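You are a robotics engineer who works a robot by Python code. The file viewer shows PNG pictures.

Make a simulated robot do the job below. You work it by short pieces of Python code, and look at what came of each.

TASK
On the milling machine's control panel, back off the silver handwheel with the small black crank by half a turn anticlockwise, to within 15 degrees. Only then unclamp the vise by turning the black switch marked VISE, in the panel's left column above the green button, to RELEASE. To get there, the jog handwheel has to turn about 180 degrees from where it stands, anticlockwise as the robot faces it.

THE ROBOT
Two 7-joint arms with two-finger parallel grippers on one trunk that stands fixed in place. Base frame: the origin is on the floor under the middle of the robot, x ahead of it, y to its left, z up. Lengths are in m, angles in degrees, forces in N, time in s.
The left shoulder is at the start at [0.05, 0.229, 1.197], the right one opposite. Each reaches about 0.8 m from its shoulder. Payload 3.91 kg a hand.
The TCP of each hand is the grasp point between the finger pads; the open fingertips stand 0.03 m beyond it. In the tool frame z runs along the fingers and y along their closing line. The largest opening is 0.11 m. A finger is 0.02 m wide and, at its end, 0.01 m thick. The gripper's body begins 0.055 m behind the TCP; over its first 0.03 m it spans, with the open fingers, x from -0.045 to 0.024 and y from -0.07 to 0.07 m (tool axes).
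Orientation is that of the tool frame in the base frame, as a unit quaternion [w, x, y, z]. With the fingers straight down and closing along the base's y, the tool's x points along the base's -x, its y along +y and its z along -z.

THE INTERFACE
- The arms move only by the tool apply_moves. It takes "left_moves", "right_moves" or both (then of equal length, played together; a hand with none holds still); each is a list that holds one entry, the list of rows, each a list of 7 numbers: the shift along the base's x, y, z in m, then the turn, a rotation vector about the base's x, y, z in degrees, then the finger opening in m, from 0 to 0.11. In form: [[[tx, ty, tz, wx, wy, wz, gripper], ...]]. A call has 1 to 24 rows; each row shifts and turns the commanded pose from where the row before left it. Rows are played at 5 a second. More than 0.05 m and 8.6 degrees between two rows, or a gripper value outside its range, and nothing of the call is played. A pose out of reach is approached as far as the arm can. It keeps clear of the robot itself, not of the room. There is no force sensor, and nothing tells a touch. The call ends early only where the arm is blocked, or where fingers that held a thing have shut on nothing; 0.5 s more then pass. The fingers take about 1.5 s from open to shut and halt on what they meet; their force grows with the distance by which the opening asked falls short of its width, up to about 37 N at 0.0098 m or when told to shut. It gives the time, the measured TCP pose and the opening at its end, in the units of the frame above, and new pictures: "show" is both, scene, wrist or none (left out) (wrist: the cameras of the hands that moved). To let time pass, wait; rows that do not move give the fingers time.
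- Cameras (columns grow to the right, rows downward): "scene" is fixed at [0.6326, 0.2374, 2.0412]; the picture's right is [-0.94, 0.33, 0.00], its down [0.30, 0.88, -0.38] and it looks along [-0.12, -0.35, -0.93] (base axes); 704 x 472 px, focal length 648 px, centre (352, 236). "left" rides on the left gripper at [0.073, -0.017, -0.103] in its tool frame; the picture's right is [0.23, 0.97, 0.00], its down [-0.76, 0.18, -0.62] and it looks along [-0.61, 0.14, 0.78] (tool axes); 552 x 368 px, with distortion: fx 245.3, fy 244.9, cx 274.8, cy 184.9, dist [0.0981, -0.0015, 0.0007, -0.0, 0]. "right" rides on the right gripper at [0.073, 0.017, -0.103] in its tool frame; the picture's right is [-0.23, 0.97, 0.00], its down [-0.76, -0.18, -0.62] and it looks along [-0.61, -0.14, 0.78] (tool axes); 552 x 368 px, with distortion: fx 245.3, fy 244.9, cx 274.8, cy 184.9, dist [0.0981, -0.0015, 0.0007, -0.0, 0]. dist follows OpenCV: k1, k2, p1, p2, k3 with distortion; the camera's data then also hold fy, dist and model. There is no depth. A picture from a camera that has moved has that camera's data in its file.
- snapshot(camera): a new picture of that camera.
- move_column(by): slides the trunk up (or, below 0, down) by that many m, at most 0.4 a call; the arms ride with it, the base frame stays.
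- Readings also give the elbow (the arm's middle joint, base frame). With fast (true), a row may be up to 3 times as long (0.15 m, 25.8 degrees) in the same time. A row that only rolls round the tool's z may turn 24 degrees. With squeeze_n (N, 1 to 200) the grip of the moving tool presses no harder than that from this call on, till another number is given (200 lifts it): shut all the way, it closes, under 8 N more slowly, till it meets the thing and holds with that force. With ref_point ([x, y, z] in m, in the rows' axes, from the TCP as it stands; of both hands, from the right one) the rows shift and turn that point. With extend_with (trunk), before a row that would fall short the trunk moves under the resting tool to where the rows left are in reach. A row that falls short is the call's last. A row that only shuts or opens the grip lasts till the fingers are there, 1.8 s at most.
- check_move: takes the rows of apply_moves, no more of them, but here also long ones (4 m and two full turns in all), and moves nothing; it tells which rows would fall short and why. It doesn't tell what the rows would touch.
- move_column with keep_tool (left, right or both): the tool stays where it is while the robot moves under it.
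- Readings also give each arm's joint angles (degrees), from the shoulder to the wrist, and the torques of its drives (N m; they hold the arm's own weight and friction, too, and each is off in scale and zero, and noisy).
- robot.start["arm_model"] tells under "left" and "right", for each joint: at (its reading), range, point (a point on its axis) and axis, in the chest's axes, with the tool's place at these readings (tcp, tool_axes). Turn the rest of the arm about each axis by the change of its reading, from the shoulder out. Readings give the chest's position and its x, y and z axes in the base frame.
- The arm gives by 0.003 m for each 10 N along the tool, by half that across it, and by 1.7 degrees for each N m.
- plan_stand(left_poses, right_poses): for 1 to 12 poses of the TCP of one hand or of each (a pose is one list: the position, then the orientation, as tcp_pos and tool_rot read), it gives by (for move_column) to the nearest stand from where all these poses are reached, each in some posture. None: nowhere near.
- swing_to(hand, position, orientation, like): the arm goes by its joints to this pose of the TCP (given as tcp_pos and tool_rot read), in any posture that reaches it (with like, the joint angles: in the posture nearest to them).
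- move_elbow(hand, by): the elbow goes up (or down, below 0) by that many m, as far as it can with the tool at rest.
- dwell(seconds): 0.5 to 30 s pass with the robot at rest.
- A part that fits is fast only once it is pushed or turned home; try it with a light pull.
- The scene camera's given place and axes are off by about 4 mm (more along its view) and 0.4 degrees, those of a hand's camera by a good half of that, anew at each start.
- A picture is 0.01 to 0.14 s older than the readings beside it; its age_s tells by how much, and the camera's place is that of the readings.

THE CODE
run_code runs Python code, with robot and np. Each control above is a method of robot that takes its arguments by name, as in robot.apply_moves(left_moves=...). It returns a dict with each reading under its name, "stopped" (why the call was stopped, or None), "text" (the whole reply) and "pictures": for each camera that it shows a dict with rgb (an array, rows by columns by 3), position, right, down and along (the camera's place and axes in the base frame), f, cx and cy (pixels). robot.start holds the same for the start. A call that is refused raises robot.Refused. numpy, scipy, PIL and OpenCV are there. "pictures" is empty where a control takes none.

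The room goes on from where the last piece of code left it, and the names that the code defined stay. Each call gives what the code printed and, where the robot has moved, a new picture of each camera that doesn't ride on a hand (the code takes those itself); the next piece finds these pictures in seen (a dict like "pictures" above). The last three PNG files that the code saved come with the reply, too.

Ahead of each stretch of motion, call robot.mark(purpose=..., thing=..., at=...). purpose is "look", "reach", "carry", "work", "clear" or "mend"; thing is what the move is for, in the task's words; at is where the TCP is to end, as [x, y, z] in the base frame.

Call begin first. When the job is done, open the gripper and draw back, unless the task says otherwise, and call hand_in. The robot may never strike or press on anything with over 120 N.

Request:
begin()

```text
The code runs in /workdir/runs/start0.
time_s: 0.0
left_tcp_pos: [0.3847, 0.1592, 1.4411]
left_tool_rot: [0.001, -0.001, 1.0, 0.0]
left_opening: 0.1102
left_joint angles: [164.0, 11.6, -139.8, 58.0, -21.1, 115.2, -151.6]
left_joint torques: [7.47, -0.17, 2.29, -5.05, -0.03, -0.12, 0.04]
left_elbow: [0.1484, 0.2794, 1.4885]
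right_tcp_pos: [0.2621, -0.1224, 1.3917]
right_tool_rot: [-0.001, 0.001, 1.0, 0.0]
right_opening: 0.1101
right_joint angles: [151.8, 31.6, -90.7, 92.1, -32.0, 115.2, -105.5]
right_joint torques: [6.94, -0.97, 3.51, -4.57, -0.02, 0.06, 0.09]
right_elbow: [0.1828, -0.3747, 1.4395]
trunk travel left (down, up): [-0.417, 0.086]
chest position: [-0.0003, -0.0001, 1.1976]
chest axes: [[1.0, -0.0002, 0.0], [0.0002, 1.0, 0.0], [0.0, 0.0, 1.0]]
at 0 s; pictures: scene
```

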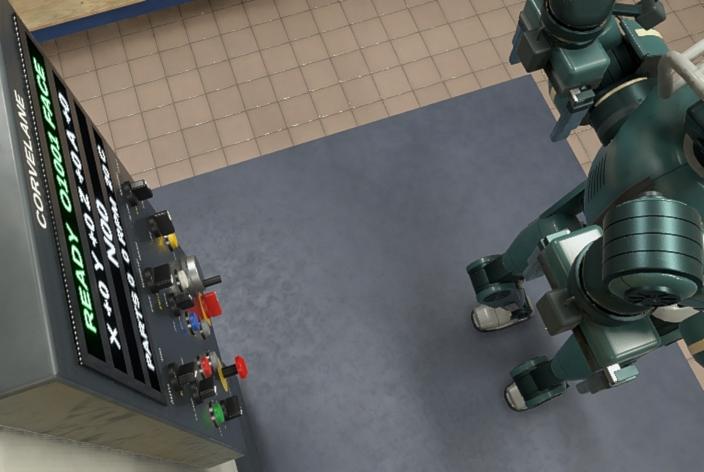

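```python
from PIL import Image
import json
print({k:v for k,v in robot.start.items() if k not in('pictures','text')})
P={}
for c in ['scene','left','right']:
    r=robot.snapshot(camera=c)
    p=r['pictures'][c];P[c]=p
    print(c,{k:v for k,v in p.items() if k!='rgb'})
    if c=='scene':
        Image.fromarray(p['rgb']).crop((80,150,300,450)).resize((880,1200),Image.LANCZOS).save('scene_crop.png')
    else:
        Image.fromarray(p['rgb']).resize((1104,736),Image.LANCZOS).save(c+'.png')
```

```text
{'stopped': None, 'time_s': 0.0, 'left_tcp_pos': [0.3847, 0.1592, 1.4411], 'left_tool_rot': [0.001, -0.001, 1.0, 0.0], 'left_opening': 0.1102, 'left_joint angles': [164.0, 11.6, -139.8, 58.0, -21.1, 115.2, -151.6], 'left_joint torques': [7.47, -0.17, 2.29, -5.05, -0.03, -0.12, 0.04], 'left_elbow': [0.1484, 0.2794, 1.4885], 'right_tcp_pos': [0.2621, -0.1224, 1.3917], 'right_tool_rot': [-0.001, 0.001, 1.0, 0.0], 'right_opening': 0.1101, 'right_joint angles': [151.8, 31.6, -90.7, 92.1, -32.0, 115.2, -105.5], 'right_joint torques': [6.94, -0.97, 3.51, -4.57, -0.02, 0.06, 0.09], 'right_elbow': [0.1828, -0.3747, 1.4395], 'trunk travel left (down, up)': [-0.417, 0.086], 'chest position': [-0.0003, -0.0001, 1.1976], 'chest axes': [[1.0, -0.0002, 0.0], [0.0002, 1.0, 0.0], [0.0, 0.0, 1.0]], 'arm_model': {'left': {'at': [163.98, 11.58, -139.8, 57.97, -21.09, 115.16, -151.64], 'range': [[-66.0, 170.0], [-23.0, 147.0], [-147.0, 147.0], [2.0, 144.0], [-164.0, 164.0], [-115.0, 115.0], [-172.0, 172.0]], 'point': [[0.05, 0.1646, 0.0], [0.05, 0.229, 0.0], [0.0751, 0.2477, 0.0876], [0.1492, 0.2786, 0.2902], [0.2221, 0.2475, 0.348], [0.3845, 0.1599, 0.4349], [0.3845, 0.1598, 0.3799]], 'axis': [[0.0, -1.0, 0.0], [-0.9612, 0.0, 0.276], [-0.2704, -0.2008, -0.9416], [0.578, 0.7483, -0.3255], [-0.7961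, 0.4295, -0.4262], [0.4748, 0.8801, 0.0], [-0.001, 0.0006, 1.0]], 'slides': [False, False, False, False, False, False, False], 'tcp': [0.3847, 0.1597, 0.2449], 'tool_axes': [[-1.0, -0.0002, -0.001], [-0.0002, 1.0, -0.0006], [0.001, -0.0006, -1.0]]}, 'right': {'at': [151.78, 31.57, -90.71, 92.14, -31.97, 115.16, -105.52], 'range': [[-66.0, 170.0], [-23.0, 147.0], [-147.0, 147.0], [2.0, 144.0], [-164.0, 164.0], [-115.0, 115.0], [-172.0, 172.0]], 'point': [[0.05, -0.1646, 0.0], [0.05, -0.229, 0.0], [0.0875, -0.2777, 0.0698], [0.1801, -0.3742, 0.2418], [0.2117, -0.3005, 0.2982], [0.2613, -0.1228, 0.3853], [0.2613, -0.1227, 0.3303]], 'axis': [[0.0, -1.0, 0.0], [0.8811, 0.0, -0.4729], [0.4029, -0.5235, 0.7507], [-0.878, 0.0105, 0.4786], [0.2432, 0.8709, 0.427], [-0.9631, 0.2691, -0.0003], [0.0008, 0.0019, -1.0]], 'slides': [False, False, False, False, False, False, False], 'tcp': [0.2614, -0.1224, 0.1953], 'tool_axes': [[-1.0, 0.0017, -0.0008], [0.0017, 1.0, 0.0019], [0.0008, 0.0019, -1.0]]}}}
scene {'position': array([0.6326, 0.2374, 2.0412]), 'right': array([-0.945 ,  0.3272,  0.    ]), 'down': array([ 0.3032,  0.8758, -0.3756]), 'along': array([-0.1229, -0.3549, -0.9268]), 'f': 648.4, 'cx': 352.0, 'cy': 236.0, 'age_s': 0.027}
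left {'position': array([0.312 , 0.1423, 1.544 ]), 'right': array([-0.2278,  0.9737, -0.0012]), 'down': array([0.7611, 0.1788, 0.6236]), 'along': array([ 0.6074,  0.1411, -0.7818]), 'f': 245.3, 'cx': 274.8, 'cy': 184.9, 'fy': 244.9, 'dist': array([ 0.0981, -0.0015,  0.0007, -0.    ,  0.    ]), 'model': 'radial', 'age_s': 0.039}
right {'position': array([ 0.1898, -0.105 ,  1.4958]), 'right': array([0.227 , 0.9739, 0.0027]), 'down': array([ 0.7617, -0.1793,  0.6227]), 'along': array([ 0.6069, -0.1394, -0.7824]), 'f': 245.3, 'cx': 274.8, 'cy': 184.9, 'fy': 244.9, 'dist': array([ 0.0981, -0.0015,  0.0007, -0.    ,  0.    ]), 'model': 'radial', 'age_s': 0.016}
at 0 s; pictures: scene_crop.png, left.png, right.png
```

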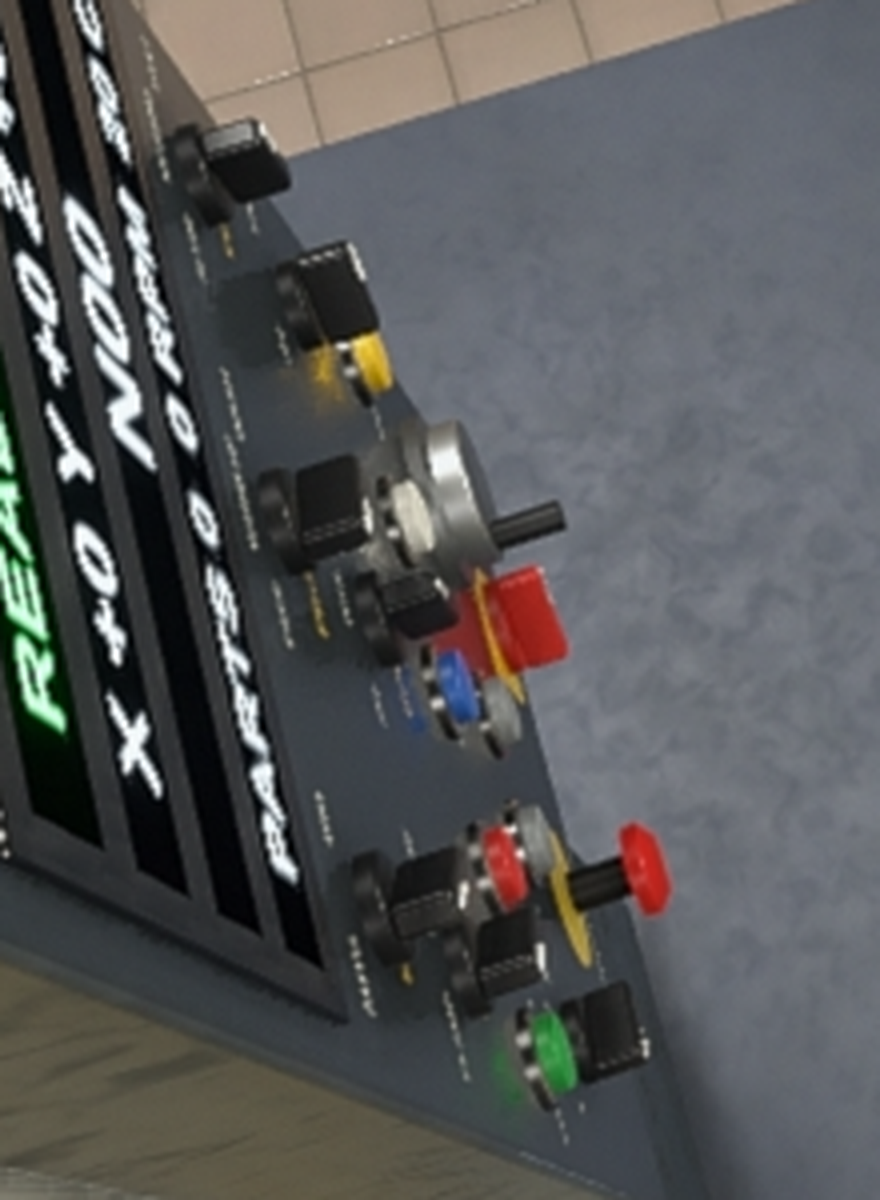

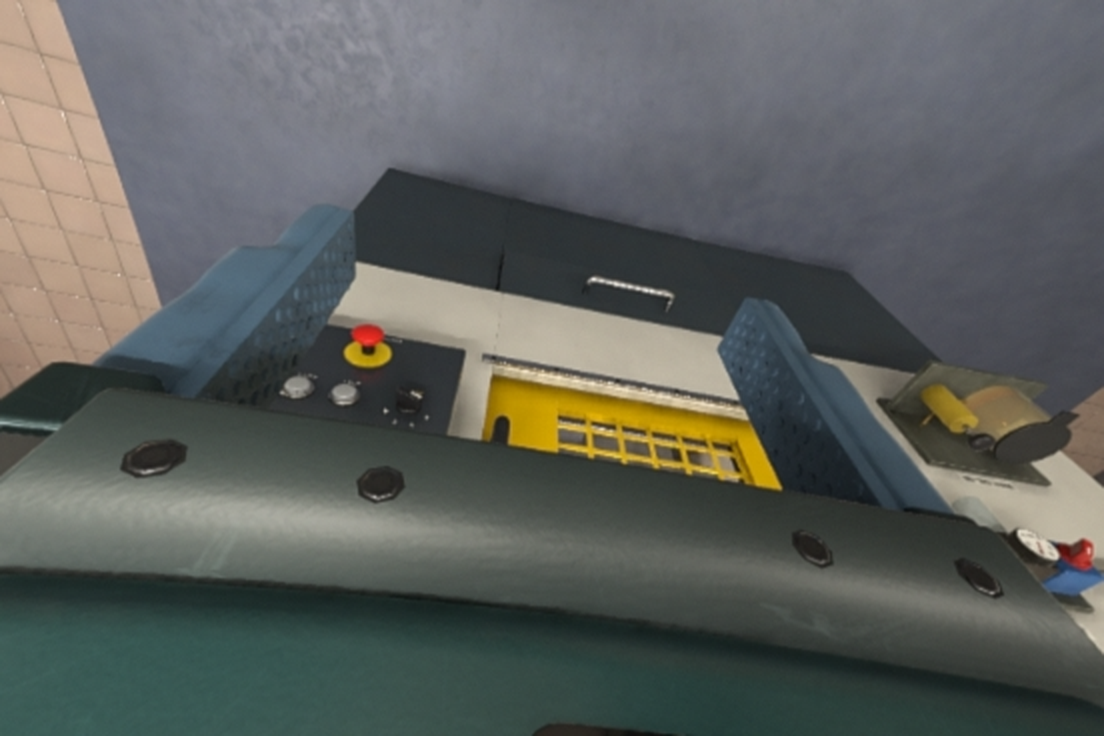

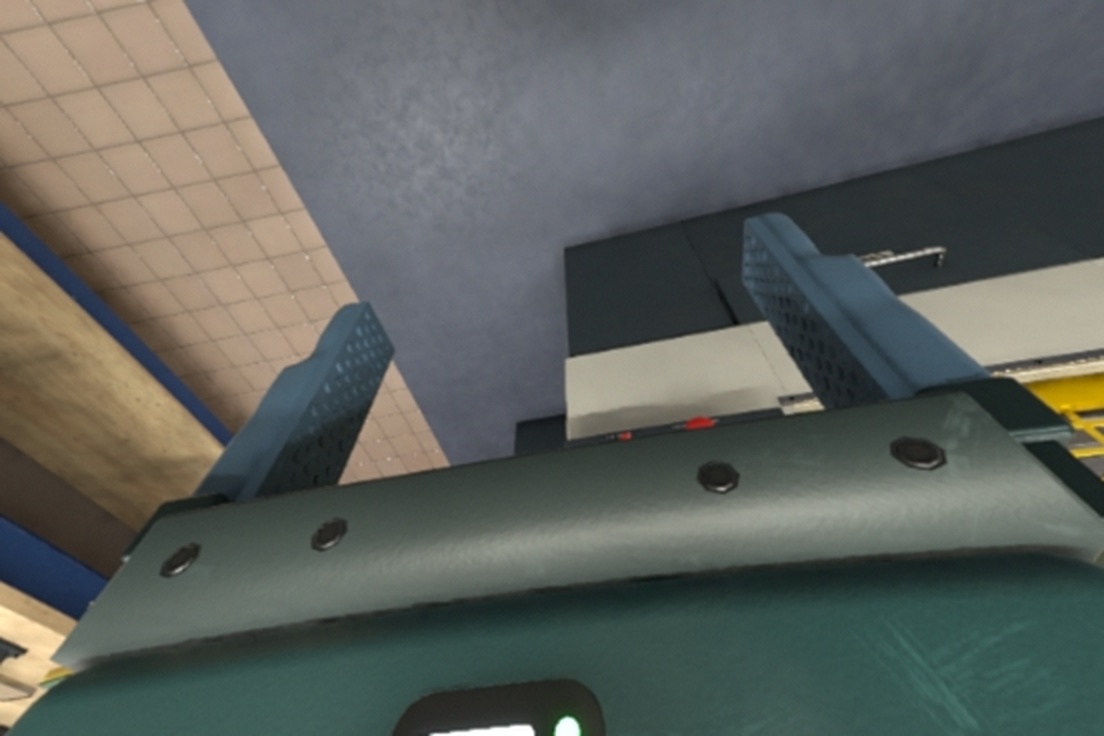

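```python
import cv2
from scipy.spatial.transform import Rotation as R
def ray(p,u,v):
    if 'dist' in p:
        K=np.array([[p['f'],0,p['cx']],[0,p['fy'],p['cy']],[0,0,1]])
        x,y=cv2.undistortPoints(np.array([[[u,v]]],float),K,np.array(p['dist'],float))[0,0]
    else:
        x,y=(u-p['cx'])/p['f'],(v-p['cy'])/p['f']
    d=x*p['right']+y*p['down']+p['along']
    return np.array(p['position']),d/np.linalg.norm(d)
def proj(p,X):
    d=np.array(X)-p['position']
    c=np.array([d@p['right'],d@p['down'],d@p['along']])
    if 'dist' in p:
        K=np.array([[p['f'],0,p['cx']],[0,p['fy'],p['cy']],[0,0,1]])
        return cv2.projectPoints(c.reshape(1,3),np.zeros(3),np.zeros(3),K,np.array(p['dist'],float))[0][0,0]
    return np.array([p['cx']+p['f']*c[0]/c[2],p['cy']+p['f']*c[1]/c[2]])
def tri(*rays):
    A=np.zeros((3,3));b=np.zeros(3)
    for o,d in rays:
        M=np.eye(3)-np.outer(d,d);A+=M;b+=M@o
    X=np.linalg.solve(A,b)
    return X.round(4),[round(float(np.linalg.norm(np.cross(X-o,d))),4) for o,d in rays]
def onx(r,x):
    o,d=r;return (o+d*(x-o[0])/d[0]).round(4)
S=P['scene'];L=P['left']
sc=lambda u,v:ray(S,80+u/4-.5,150+v/4-.5)
lf=lambda u,v:ray(L,u/2-.5,v/2-.5)
print('estop',tri(sc(648,868),lf(367,333),ray(P['right'],349,211)))
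print('estop base',tri(sc(568,897),lf(368,353)))
print('grey1',tri(sc(535,840),lf(344,392)))
print('grey2',tri(sc(505,713),lf(297,385)))
print('knob',tri(sc(630,1025),lf(411,396)))
Image.fromarray(L['rgb']).crop((110,130,260,230)).resize((1200,800),Image.LANCZOS).save('l.png')
Image.fromarray(S['rgb']).crop((0,0,300,472)).resize((900,1416),Image.LANCZOS).rotate(-110,expand=True).save('s.png')
```

```text
estop (array([ 0.737 , -0.0111,  0.9822]), [0.0009, 0.0047, 0.0043])
estop base (array([ 0.7702, -0.0098,  0.9888]), [0.0018, 0.0018])
grey1 (array([ 0.7647, -0.0131,  1.0782]), [0.0015, 0.0015])
grey2 (array([ 0.7628, -0.064 ,  1.0808]), [0.0027, 0.0027])
knob (array([0.7485, 0.0658, 1.0834]), [0.0, 0.0])
at 0 s; pictures: l.png, s.png
```

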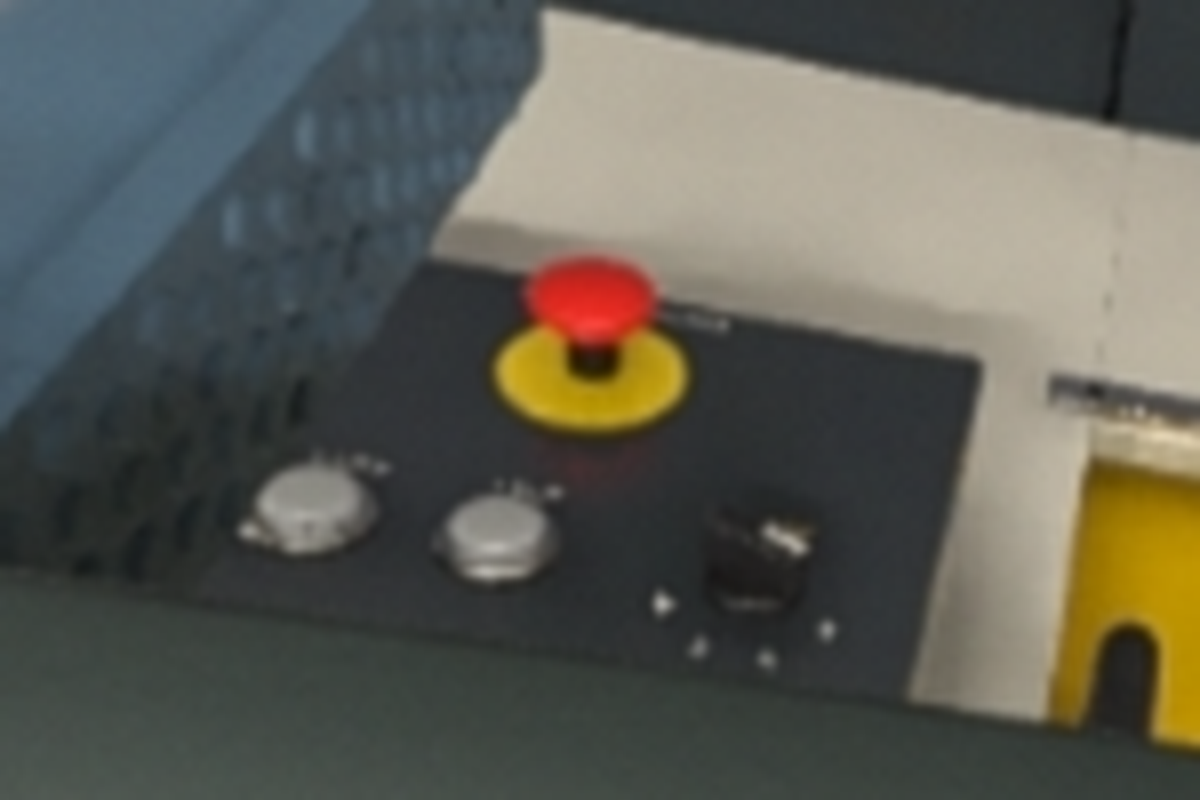

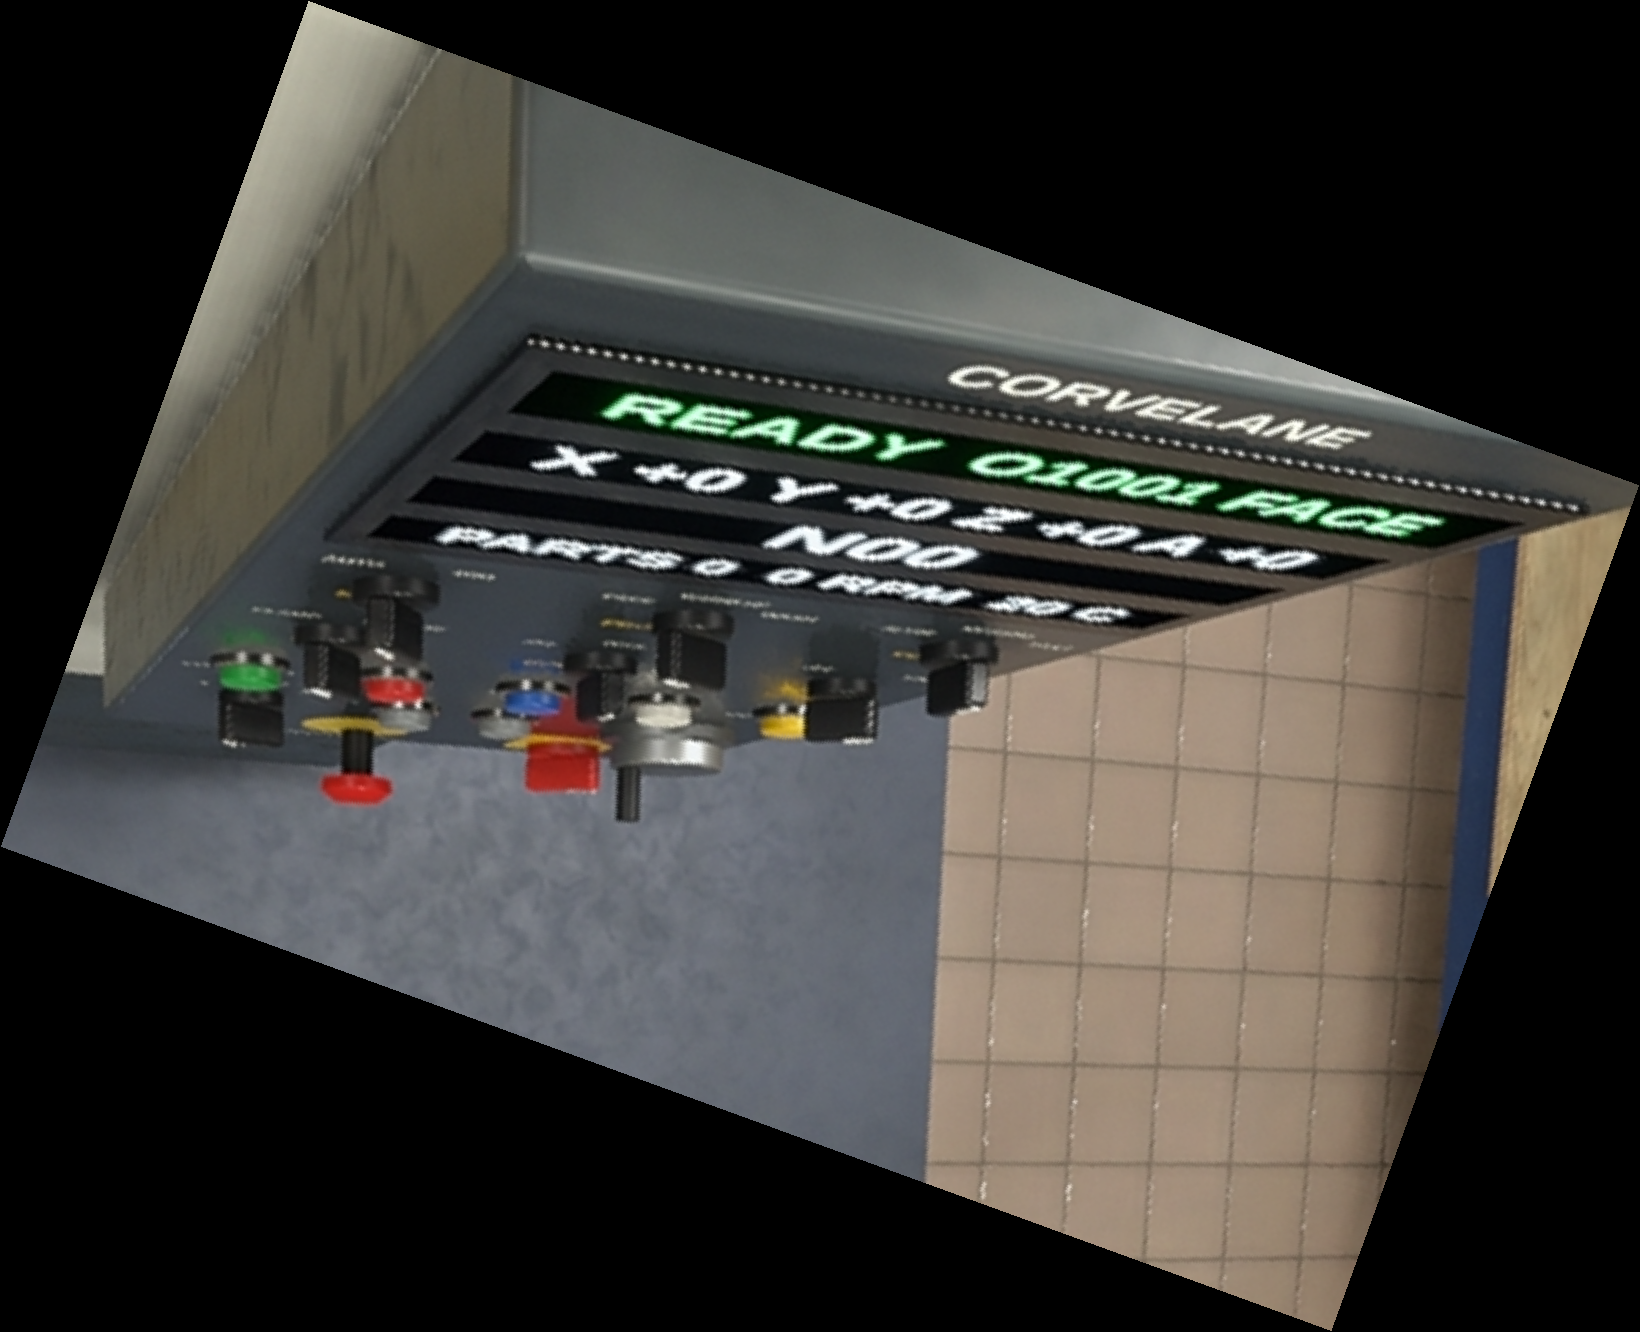

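```python
def onz(r,z):
    o,d=r;return (o+d*(z-o[2])/d[2]).round(4)
# floor edge of machine in left & right cams
for a,b in [(lf(391,168),lf(845,271)),(ray(P['right'],565/2,247/2),ray(P['right'],1100/2,116/2))]:
    A,B=onz(a,0),onz(b,0);print(A,B,np.degrees(np.arctan2(*(B-A)[[0,1]])))
lc=lambda u,v:ray(L,110+u/8-.5,130+v/8-.5)
A,B=onz(lc(430,260),0.92),onz(lc(980,358),0.92);print(A,B,np.degrees(np.arctan2(*(B-A)[[0,1]])))
def rect(p,x,y0,y1,z0,z1,res=0.0005,yaw=0):
    ys=np.arange(y0,y1,-res);zs=np.arange(z0,z1,-res)
    Y,Z=np.meshgrid(ys,zs);X=x+np.tan(np.radians(yaw))*Y
    D=np.stack([X,Y,Z],-1)-p['position']
    a=D@p['right']/(D@p['along']);b=D@p['down']/(D@p['along'])
    if 'dist' in p:
        k1,k2,p1,p2,k3=p['dist'];r2=a*a+b*b;k=1+k1*r2+k2*r2*r2
        a,b=a*k+2*p1*a*b+p2*(r2+2*a*a),b*k+p1*(r2+2*b*b)+2*p2*a*b
    u=p['cx']+p['f']*a;v=p['cy']+p.get('fy',p['f'])*b
    return cv2.remap(np.ascontiguousarray(p['rgb']),u.astype('f4'),v.astype('f4'),cv2.INTER_CUBIC)
Image.fromarray(rect(S,0.772,0.2,-0.35,1.75,0.85,0.0007)).save('r.png')
for n,(u,v),x in [('wheelface',(478,497),0.742),('crank tip',(563,515),0.712),('vise base',(465,980),0.768),('green',(545,1055),0.765),('mode',(375,905),0.768)]:
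    print(n,onx(sc(u,v),x))
```

```text
[ 0.8681 -0.2165  0.    ] [ 0.8674  1.2846 -0.    ] -0.026718434982313636
[ 0.8664 -0.2076  0.    ] [ 0.8628  1.1849 -0.    ] -0.14812520410345772
[ 0.7876 -0.0879  0.92  ] [0.7858 0.1145 0.92  ] -0.5095340134560257
wheelface [ 0.742  -0.1167  1.1597]
crank tip [ 0.712  -0.0881  1.1913]
vise base [0.768  0.0712 1.2704]
green [0.765  0.0836 1.1816]
mode [0.768  0.0664 1.3689]
at 0 s; pictures: r.png
```

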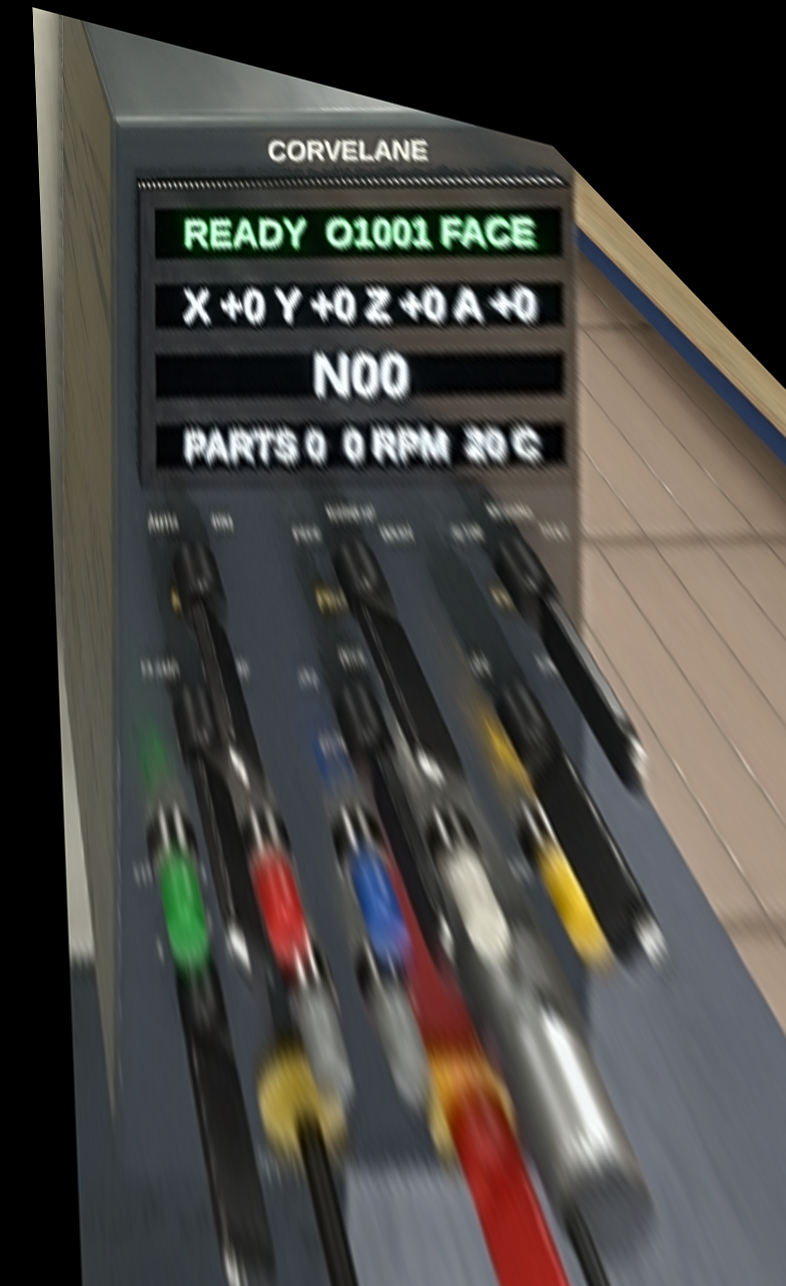

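```python
print(onx(sc(478,497),0.752),onx(sc(494,535),0.752),onz(sc(563,515),1.08))
from scipy.optimize import least_squares
AM=robot.start['arm_model']
def fk(h,q,chest=np.array([0,0,1.1976])):
    m=AM[h];Rm=np.eye(3);t=np.zeros(3);pts=[]
    for i in range(7):
        p=np.array(m['point'][i]);a=np.array(m['axis'][i]);a=a/np.linalg.norm(a)
        pts.append(Rm@p+t+chest)
        Ri=R.from_rotvec(a*np.radians(q[i]-m['at'][i])).as_matrix()
        t=t+Rm@(p-Ri@p);Rm=Rm@Ri
    return Rm@np.array(m['tcp'])+t+chest,Rm@np.array(m['tool_axes']).T,pts
def ik(h,pos,Rt,q0,w=0.0003):
    lo,hi=np.array(AM[h]['range']).T
    q0=np.clip(q0,lo+.1,hi-.1)
    def f(q):
        p,M,_=fk(h,q)
        return np.r_[(p-pos)*10,R.from_matrix(M@Rt.T).as_rotvec()*2,(q-q0)*w]
    s=least_squares(f,q0,bounds=(lo,hi));return s.x,np.linalg.norm(s.fun[:6])
def face(roll,pitch=0):
    # tool z=+x ; roll 0: camera (tool x) up ; roll>0 anticlockwise as the robot sees it
    B=np.array([[0,0,1],[0,-1,0],[1,0,0]],float).T
    return R.from_rotvec([0,np.radians(pitch),0]).as_matrix()@R.from_rotvec([-np.radians(roll),0,0]).as_matrix()@B
def q2R(q): return R.from_quat([q[1],q[2],q[3],q[0]]).as_matrix()
def R2q(M):
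    q=R.from_matrix(M).as_quat();return [float(q[3]),float(q[0]),float(q[1]),float(q[2])]
np.set_printoptions(suppress=True,precision=4,linewidth=150)
for h,ps in [('right',[[0.6,-0.15,1.1],[0.71,-0.15,1.08]]),('left',[[0.6,0.07,1.27],[0.73,0.07,1.27]])]:
  for pos in ps:
    for roll in [180,90,0,-90]:
        for q0 in [AM[h]['at'],[30,20,0,70,0,0,0]]:
            q,e=ik(h,np.array(pos),face(roll),np.array(q0,float))
            print(h,pos,roll,q.round(0),round(e,3),fk(h,q)[2][3].round(2))
```

```text
[ 0.752  -0.1491  1.0792] [ 0.752  -0.1385  1.062 ] [ 0.7224 -0.1307  1.08  ]
right [0.6, -0.15, 1.1] 180 [ 123.   14. -147.  109. -164.   75.  -39.] 0.302 [ 0.31 -0.29  1.35]
right [0.6, -0.15, 1.1] 180 [ 20. -10.  -7. 110. -16. -41.   5.] 0.0 [ 0.17 -0.17  0.92]
right [0.6, -0.15, 1.1] 90 [ 123.   14. -147.  109. -164.   75.   51.] 0.302 [ 0.31 -0.29  1.35]
right [0.6, -0.15, 1.1] 90 [ 19. -23.   2. 110.  -9. -38.  75.] 0.001 [ 0.16 -0.11  0.93]
right [0.6, -0.15, 1.1] 0 [ 82.  42. -98. 110. -15. -71. -79.] 0.001 [ 0.29 -0.42  1.16]
right [0.6, -0.15, 1.1] 0 [  47.   35.  -56.  110.  -22.  -61. -108.] 0.001 [ 0.25 -0.39  1.03]
right [0.6, -0.15, 1.1] -90 [ 123.   14. -147.  109. -164.   75. -129.] 0.302 [ 0.31 -0.29  1.35]
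right [0.6, -0.15, 1.1] -90 [ 30.  19. -32. 110. -23. -53. -43.] 0.0 [ 0.21 -0.32  0.95]
right [0.71, -0.15, 1.08] 180 [ 112.    9. -147.   79. -164.   57.  -43.] 0.319 [ 0.34 -0.27  1.3 ]
right [0.71, -0.15, 1.08] 180 [ 36. -12.  -0.  81. -16. -27.   5.] 0.0 [ 0.24 -0.17  0.96]
right [0.71, -0.15, 1.08] 90 [ 112.    9. -147.   79. -164.   57.   47.] 0.319 [ 0.34 -0.27  1.3 ]
right [0.71, -0.15, 1.08] 90 [ 37. -23.  14.  81.  -5. -25.  68.] 0.001 [ 0.24 -0.11  0.98]
right [0.71, -0.15, 1.08] 0 [ 75.  30. -89.  81. -18. -52. -79.] 0.001 [ 0.32 -0.37  1.13]
right [0.71, -0.15, 1.08] 0 [  56.   25.  -59.   81.  -24.  -45. -102.] 0.0 [ 0.29 -0.35  1.05]
right [0.71, -0.15, 1.08] -90 [ 112.    9. -147.   79. -164.   57. -133.] 0.319 [ 0.34 -0.27  1.3 ]
right [0.71, -0.15, 1.08] -90 [ 43.  12. -31.  81. -26. -37. -38.] 0.0 [ 0.27 -0.28  0.98]
left [0.6, 0.07, 1.27] 180 [ 129.   20. -123.  106. -156.   69.  -65.] 0.001 [0.29 0.32 1.38]
left [0.6, 0.07, 1.27] 180 [ 45. -22. -13. 106. -28. -65.   6.] 0.0 [0.27 0.11 1.01]
left [0.6, 0.07, 1.27] 90 [ 143.    9. -141.  106. -150.   61. -137.] 0.001 [0.25 0.26 1.43]
left [0.6, 0.07, 1.27] 90 [ 59.   7. -38. 106. -14. -77. -51.] 0.0 [0.32 0.26 1.05]
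left [0.6, 0.07, 1.27] 0 [ 138.   14. -134.  106.   28.  -64.  -55.] 0.001 [0.26 0.29 1.41]
left [0.6, 0.07, 1.27] 0 [  78.   23.  -62.  106.   -0.  -80. -115.] 0.0 [0.34 0.33 1.15]
left [0.6, 0.07, 1.27] -90 [ 113.   27. -104.  106. -163.   75.    8.] 0.001 [0.31 0.35 1.3 ]
left [0.6, 0.07, 1.27] -90 [ 45. -23. -12. 106. -28. -64.  95.] 0.001 [0.26 0.1  1.01]
left [0.73, 0.07, 1.27] 180 [ 119.   10. -126.   71. -156.   48.  -69.] 0.001 [0.32 0.27 1.34]
left [0.73, 0.07, 1.27] 180 [ 62. -18.  -6.  71. -26. -46.  15.] 0.0 [0.32 0.13 1.08]
left [0.73, 0.07, 1.27] 90 [ 128.    1. -147.   71. -149.   41. -141.] 0.001 [0.3  0.22 1.38]
left [0.73, 0.07, 1.27] 90 [ 69.   1. -35.  71. -14. -53. -49.] 0.0 [0.35 0.22 1.1 ]
left [0.73, 0.07, 1.27] 0 [ 118.   11. -125.   71.   23.  -48.  -70.] 0.001 [0.33 0.27 1.33]
left [0.73, 0.07, 1.27] 0 [  82.   13.  -62.   71.   -1.  -56. -117.] 0.001 [0.35 0.28 1.16]
left [0.73, 0.07, 1.27] -90 [ 107.   16. -104.   71. -164.   52.    4.] 0.001 [0.34 0.3  1.28]
left [0.73, 0.07, 1.27] -90 [ 62. -23.   2.  71. -29. -44.  99.] 0.001 [0.31 0.11 1.08]
at 0 s; pictures: none, as the robot has not moved
```

```python
st=robot.start
cur={h:(np.array(st[h+'_tcp_pos']),q2R(st[h+'_tool_rot'])) for h in['left','right']}
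def row(p0,R0,p1,R1,g): return [*(np.array(p1)-p0),*np.degrees(R.from_matrix(R1@R0.T).as_rotvec()),g]
def fl(rows): return [[[float(x) for x in r] for r in rows]]
p0,R0=cur['right']
for roll in [180,150,120]:
    rows=[row(p0,R0,[0.62,-0.145,1.07],face(roll),0.05),[0.09,0,0,0,0,0,0.05],[0,0,0,-90,0,0,.05],[0,0,0,-90,0,0,.05]]
    r=robot.check_move(right_moves=fl(rows));print(roll,r['text'])
    q=np.array(AM['right']['at'])
    rv=R.from_matrix(face(roll)@R0.T).as_rotvec()
    for s in np.linspace(0,1,21)[1:]:
        q,e=ik('right',p0+s*(np.array([0.62,-0.145,1.07])-p0),R.from_rotvec(rv*s).as_matrix()@R0,q)
    print(q.round(0),e)
qa=np.array(AM['right']['at'])
qb,e=ik('right',np.array([0.62,-0.145,1.07]),face(150),np.array([40,25,-45,100,-24,-50,100.]))
print(qb,e)
for s in np.linspace(0,1,11):
    p,M,pts=fk('right',qa+s*(qb-qa));print(p.round(3),M[:,2].round(2))
```

```text
180 right hand would fall short: row 1, 2, 3, 4 (row 1: joint 3, 5 at its end (1 is at the shoulder); short by 0.065 m and 12.0 degrees; another posture of the arm reaches the last pose; with extend_with the robot looks for a place from which the rows are in reach)
[ 117.   11. -147.  102. -164.   74.  -38.] 0.34612728606539217
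150 right hand would fall short: row 1, 2, 3, 4 (row 1: joint 3, 5 at its end (1 is at the shoulder); short by 0.077 m and 16.0 degrees; another posture of the arm reaches the last pose; with extend_with the robot looks for a place from which the rows are in reach)
[ 117.   11. -147.  102. -164.   74.   -8.] 0.34616636550308333
120 right hand would fall short: row 1, 2, 3, 4 (row 1: joint 5 at its end (1 is at the shoulder); short by 0.093 m and 20.0 degrees; another posture of the arm reaches the last pose; with extend_with the robot looks for a place from which the rows are in reach)
[ 117.   11. -147.  102. -164.   74.   22.] 0.34616302122895115
[ 38.6949  27.5881 -46.7673 103.3934 -27.4839 -53.3521  96.4347] 2.0930897517904775e-05
[ 0.261 -0.122  1.393] [ 0.  0. -1.]
[ 0.291 -0.061  1.364] [-0.1   0.3  -0.95]
[ 0.314 -0.005  1.35 ] [-0.2   0.57 -0.8 ]
[0.34  0.04  1.349] [-0.25  0.79 -0.55]
[0.374 0.068 1.354] [-0.22  0.94 -0.26]
[0.421 0.077 1.357] [-0.08  1.    0.04]
[0.479 0.065 1.347] [0.15 0.95 0.28]
[0.539 0.032 1.315] [0.43 0.8  0.41]
[ 0.591 -0.017  1.256] [0.71 0.58 0.39]
[ 0.622 -0.078  1.171] [0.92 0.3  0.24]
[ 0.62  -0.145  1.07 ] [1. 0. 0.]
at 0 s; pictures: scene
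```

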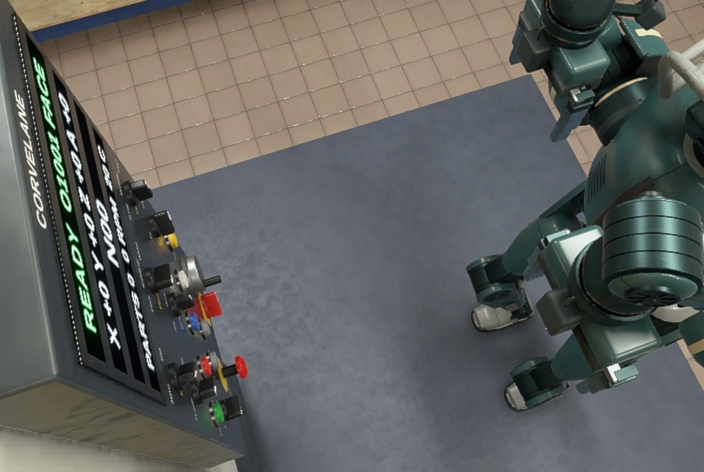

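```python
from scipy.spatial import cKDTree
def handpts(p,M,h):
    g=np.array([[x,y,z] for x in(-.045,0,.024) for y in np.linspace(-.07,.07,7) for z in(-.055,-.085,-.12)]+[[x,y,z] for x in(-.01,.01) for y in(-.07,.07) for z in np.linspace(-.055,.03,5)]+[[.09,y,z] for y in(-.04,0,.04) for z in(-.09,-.13)])
    return p+g@M.T
T=cKDTree(handpts(*cur['left'],'left'))
for goal in ([0.62,-0.145,1.07],[0.57,-0.145,1.07]):
  for seed in ([40,25,-45,100,-24,-50,100.],[25,15,-25,110,-24,-50,80.],[20,5,-15,110,-24,-50,60.]):
    qb,e=ik('right',np.array(goal),face(150),np.array(seed))
    d=[];ys=[]
    for s in np.linspace(0,1,31):
        p,M,pts=fk('right',qa+s*(qb-qa));d.append(T.query(handpts(p,M,'right'))[0].min());ys.append(p)
    print(goal,qb.round(0),round(min(d),3),np.max(ys,0))
for seed in ([60,0,-45,50,-24,-50,-100.],[80,-10,-80,50,-24,-50,-100.]):
    print(ik('right',np.array([0.735,0.068,1.272]),face(40),np.array(seed)))
```

```text
[0.62, -0.145, 1.07] [ 39.  28. -47. 103. -27. -53.  96.] 0.01 [0.6252 0.0767 1.3929]
[0.62, -0.145, 1.07] [ 28.  15. -29. 103. -27. -46.  77.] 0.008 [0.6242 0.0947 1.3929]
[0.62, -0.145, 1.07] [ 23.   4. -19. 103. -25. -40.  61.] 0.006 [0.6242 0.1046 1.4128]
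[0.57, -0.145, 1.07] [ 33.  31. -47. 115. -29. -59.  96.] 0.013 [0.5786 0.0771 1.3929]
[0.57, -0.145, 1.07] [ 21.  17. -30. 115. -29. -50.  76.] 0.009 [0.5763 0.0958 1.3929]
[0.57, -0.145, 1.07] [ 16.   5. -20. 115. -26. -44.  60.] 0.022 [0.5757 0.1058 1.3929]
(array([  85.7649,  -13.078 ,  -58.2548,   43.0952,  -13.1826,  -52.7897, -153.3482]), np.float64(0.00027059903179144844))
(array([  93.521 ,  -10.017 ,  -77.991 ,   43.1014,    1.696 ,  -53.6404, -142.8333]), np.float64(0.0002810780273623155))
at 0 s; pictures: none, as the robot has not moved
```

```python
qb,e=ik('right',np.array([0.6,-0.14,1.07]),face(150),np.array([40,25,-45,100,-24,-50,100.]))
def path(p0,R0,p1,R1,g0,g1,dp=0.04,da=8.0,ease=True):
    rv=R.from_matrix(R1@R0.T).as_rotvec(degrees=True);d=np.array(p1)-p0
    n=max(np.linalg.norm(d)/dp,np.linalg.norm(rv)/da)
    N=int(np.ceil(n))+(1 if ease else 0);w=np.ones(max(N,1))
    if ease and N>2: w[0]=w[-1]=.5
    w/=w.sum();c=np.cumsum(w)
    return [[*(d*a),*(rv*a),float(np.clip(g0+(g1-g0)*b,0,.11))] for a,b in zip(w,c)]
for qm in ([105,35,-80,98,-30,75,-60],[100,38,-80,98,-30,60,-60],[110,38,-85,95,-30,70,-70]):
    qm=np.array(qm,float);pm,Rm,_=fk('right',qm)
    d=[];ys=[]
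    for s in np.linspace(0,1,31):
        p,M,pts=fk('right',qm+s*(qb-qm));d.append(T.query(handpts(p,M,'right'))[0].min());ys.append(p)
    rows=path(p0,R0,pm,Rm,.11,.06)
    print(pm,Rm[:,2],R.from_matrix(Rm@R0.T).as_rotvec(degrees=True),round(min(d),3),np.max(ys,0),len(rows))
    print(robot.check_move(right_moves=fl(rows))['text'])
```

```text
[ 0.3536 -0.0075  1.2477] [-0.4444  0.6773 -0.5863] [ 28.1129  48.2447 -48.925 ] 0.081 [0.6043 0.0637 1.2665] 11
every row is in reach
[0.3999 0.0058 1.2465] [-0.2893  0.8626 -0.4151] [ 42.9981  53.5761 -57.8934] 0.101 [0.6047 0.0485 1.2566] 13
every row is in reach
[ 0.3948 -0.0196  1.263 ] [-0.2912  0.7615 -0.5791] [ 38.5998  40.9435 -47.5468] 0.093 [0.6055 0.051  1.267 ] 11
every row is in reach
at 0 s; pictures: scene
```

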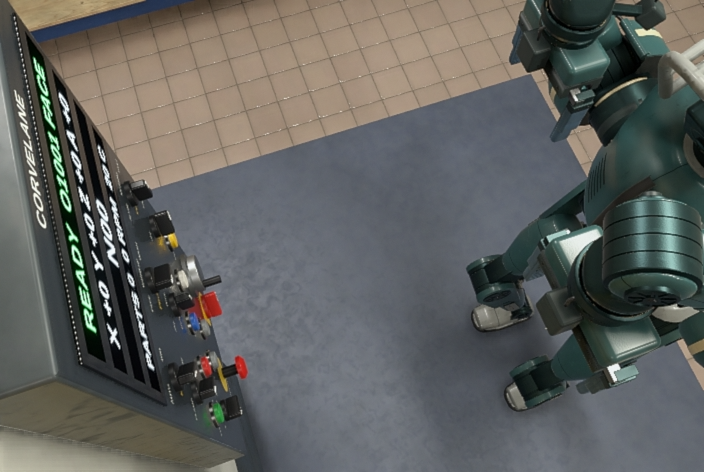

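```python
def upd(r,show=True):
    global last
    last=r
    for h in['left','right']:
        if h+'_tcp_pos' in r: cur[h]=(np.array(r[h+'_tcp_pos']),q2R(r[h+'_tool_rot']))
    if show: print({k:r[k] for k in r if k.startswith('right') or k in('stopped','time_s','chest position')})
    return r
pm=np.array([0.42,-0.11,1.22]);Rm=R.from_rotvec([40,25,-45],degrees=True).as_matrix()@R0
rows=path(p0,R0,pm,Rm,.11,.045)
c=robot.check_move(right_moves=fl(rows))['text'];print(c)
if 'every row' in c:
    robot.mark(purpose='reach',thing='silver handwheel with the small black crank',at=[0.6,-0.14,1.07])
    r=upd(robot.apply_moves(right_moves=fl(rows)))
    qm=np.array(r['right_joint angles']);d=[];ys=[]
    for s in np.linspace(0,1,31):
        p,M,pts=fk('right',qm+s*(qb-qm));d.append(T.query(handpts(p,M,'right'))[0].min());ys.append(p)
    print(min(d),np.max(ys,0))
    if r['stopped'] is None and min(d)>0.06 and np.max(ys,0)[0]<0.64:
        r=upd(robot.swing_to(hand='right',position=[0.6,-0.14,1.07],orientation=R2q(face(150)),like=[float(x) for x in qb]))
        A1=robot.snapshot(camera='right')['pictures']['right']
        Image.fromarray(A1['rgb']).resize((1104,736),Image.LANCZOS).save('a.png')
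        Image.fromarray(rect(A1,0.772,0.15,-0.25,1.45,0.9,0.0005)).save('r.png')
```

```text
every row is in reach
{'stopped': None, 'time_s': 2.5, 'right_tcp_pos': [0.418, -0.1107, 1.2214], 'right_tool_rot': [-0.208, 0.374, 0.841, 0.33], 'right_opening': 0.0448, 'right_joint angles': [124.0, 50.9, -105.9, 101.4, -31.2, 67.5, -88.5], 'right_joint torques': [11.61, -1.95, 6.54, -2.72, 0.4, -0.39, 0.12], 'right_elbow': [0.227, -0.4566, 1.3111], "right joints allow a turn about the tool's z of": [280.0, -90.0], 'chest position': [-0.0015, -0.0008, 1.1974]}
0.14879500542235471 [0.6033 0.0222 1.2264]
{'stopped': None, 'time_s': 6.9, 'right_tcp_pos': [0.5996, -0.1393, 1.0702], 'right_tool_rot': [0.684, 0.185, 0.681, 0.184], 'right_opening': 0.0448, 'right_joint angles': [54.0, 37.1, -69.7, 107.8, -25.3, -64.4, 114.4], 'right_joint torques': [12.61, 1.07, 6.74, 1.79, -0.94, 0.08, 0.05], 'right_elbow': [0.259, -0.3996, 1.0496], 'chest position': [0.0002, -0.0002, 1.1973]}
at 7 s; pictures: scene, a.png, r.png
```

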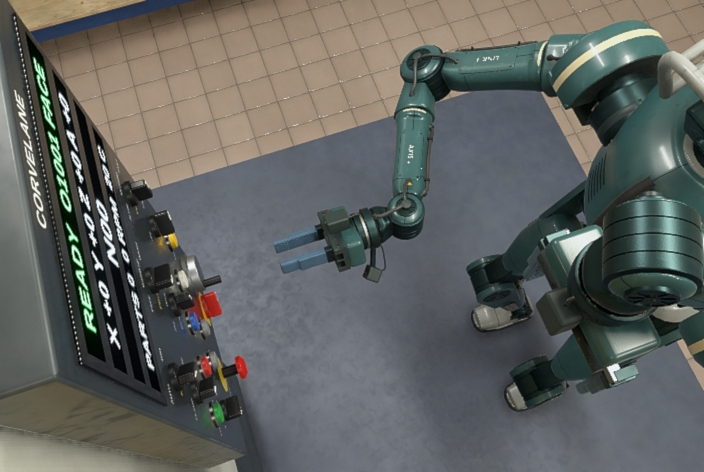

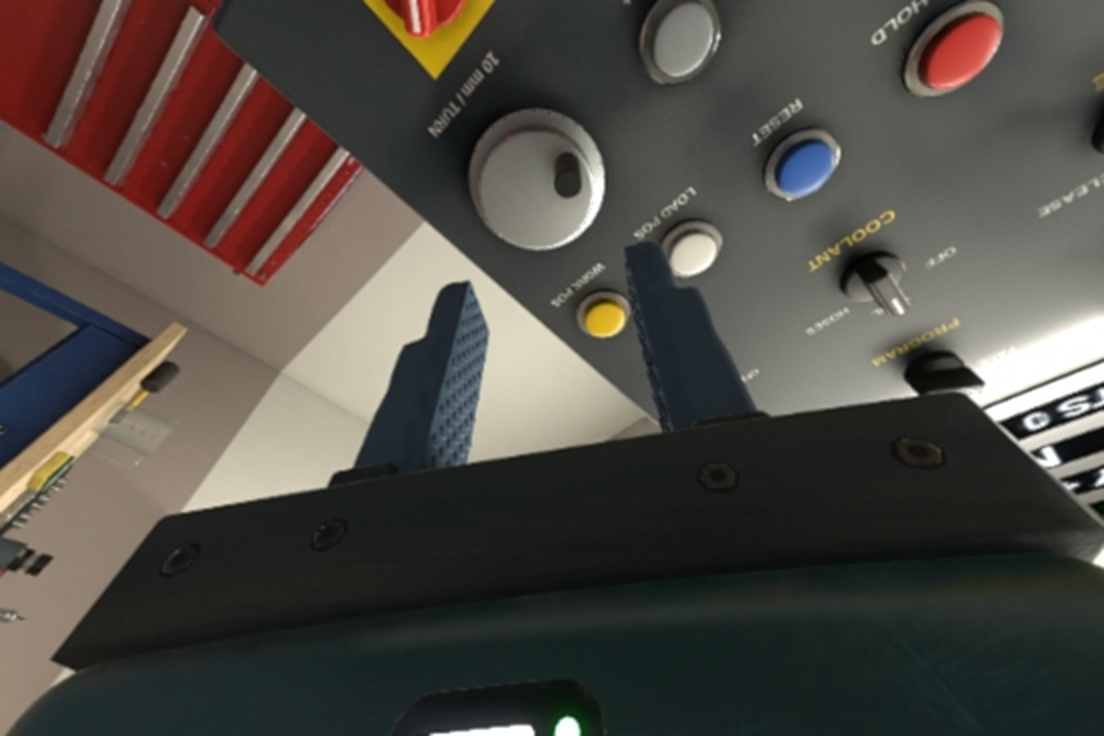

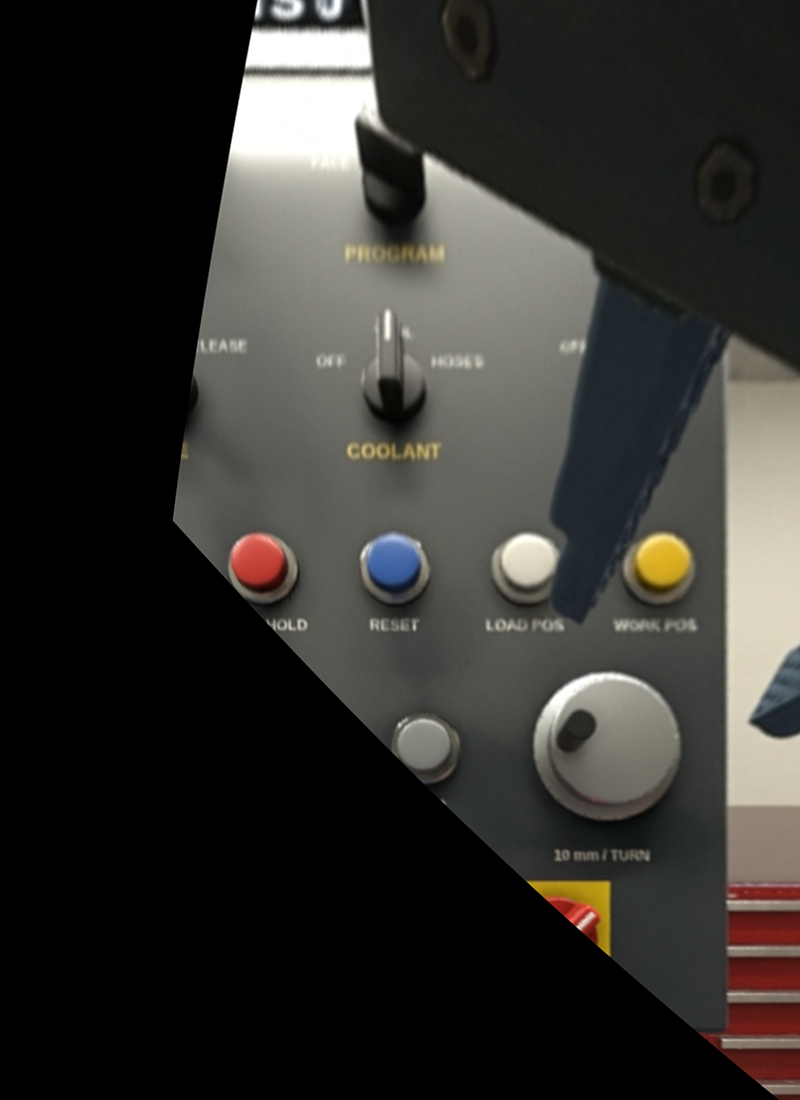

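```python
def avg(cam,n=6):
    ps=[robot.snapshot(camera=cam)['pictures'][cam] for _ in range(n)]
    p=dict(ps[-1]);p['rgb']=np.mean([q['rgb'] for q in ps],0).astype('u1');return p
def crop(p,u0,v0,w,h,k,name,gam=1):
    im=(255*(p['rgb']/255.)**gam).astype('u1')
    Image.fromarray(im).crop((u0,v0,u0+w,v0+h)).resize((w*k,h*k),Image.BICUBIC).save(name)
    return lambda u,v:ray(p,u0+u/k-.5,v0+v/k-.5)
A1=avg('right');S=avg('scene')
a1=crop(A1,220,40,100,100,10,'a.png',.8)
s1=crop(S,160,230,70,70,14,'s.png',.8)
print(A1['position'])
```

```text
[ 0.4973 -0.086   1.0153]
at 7 s; pictures: a.png, s.png
```

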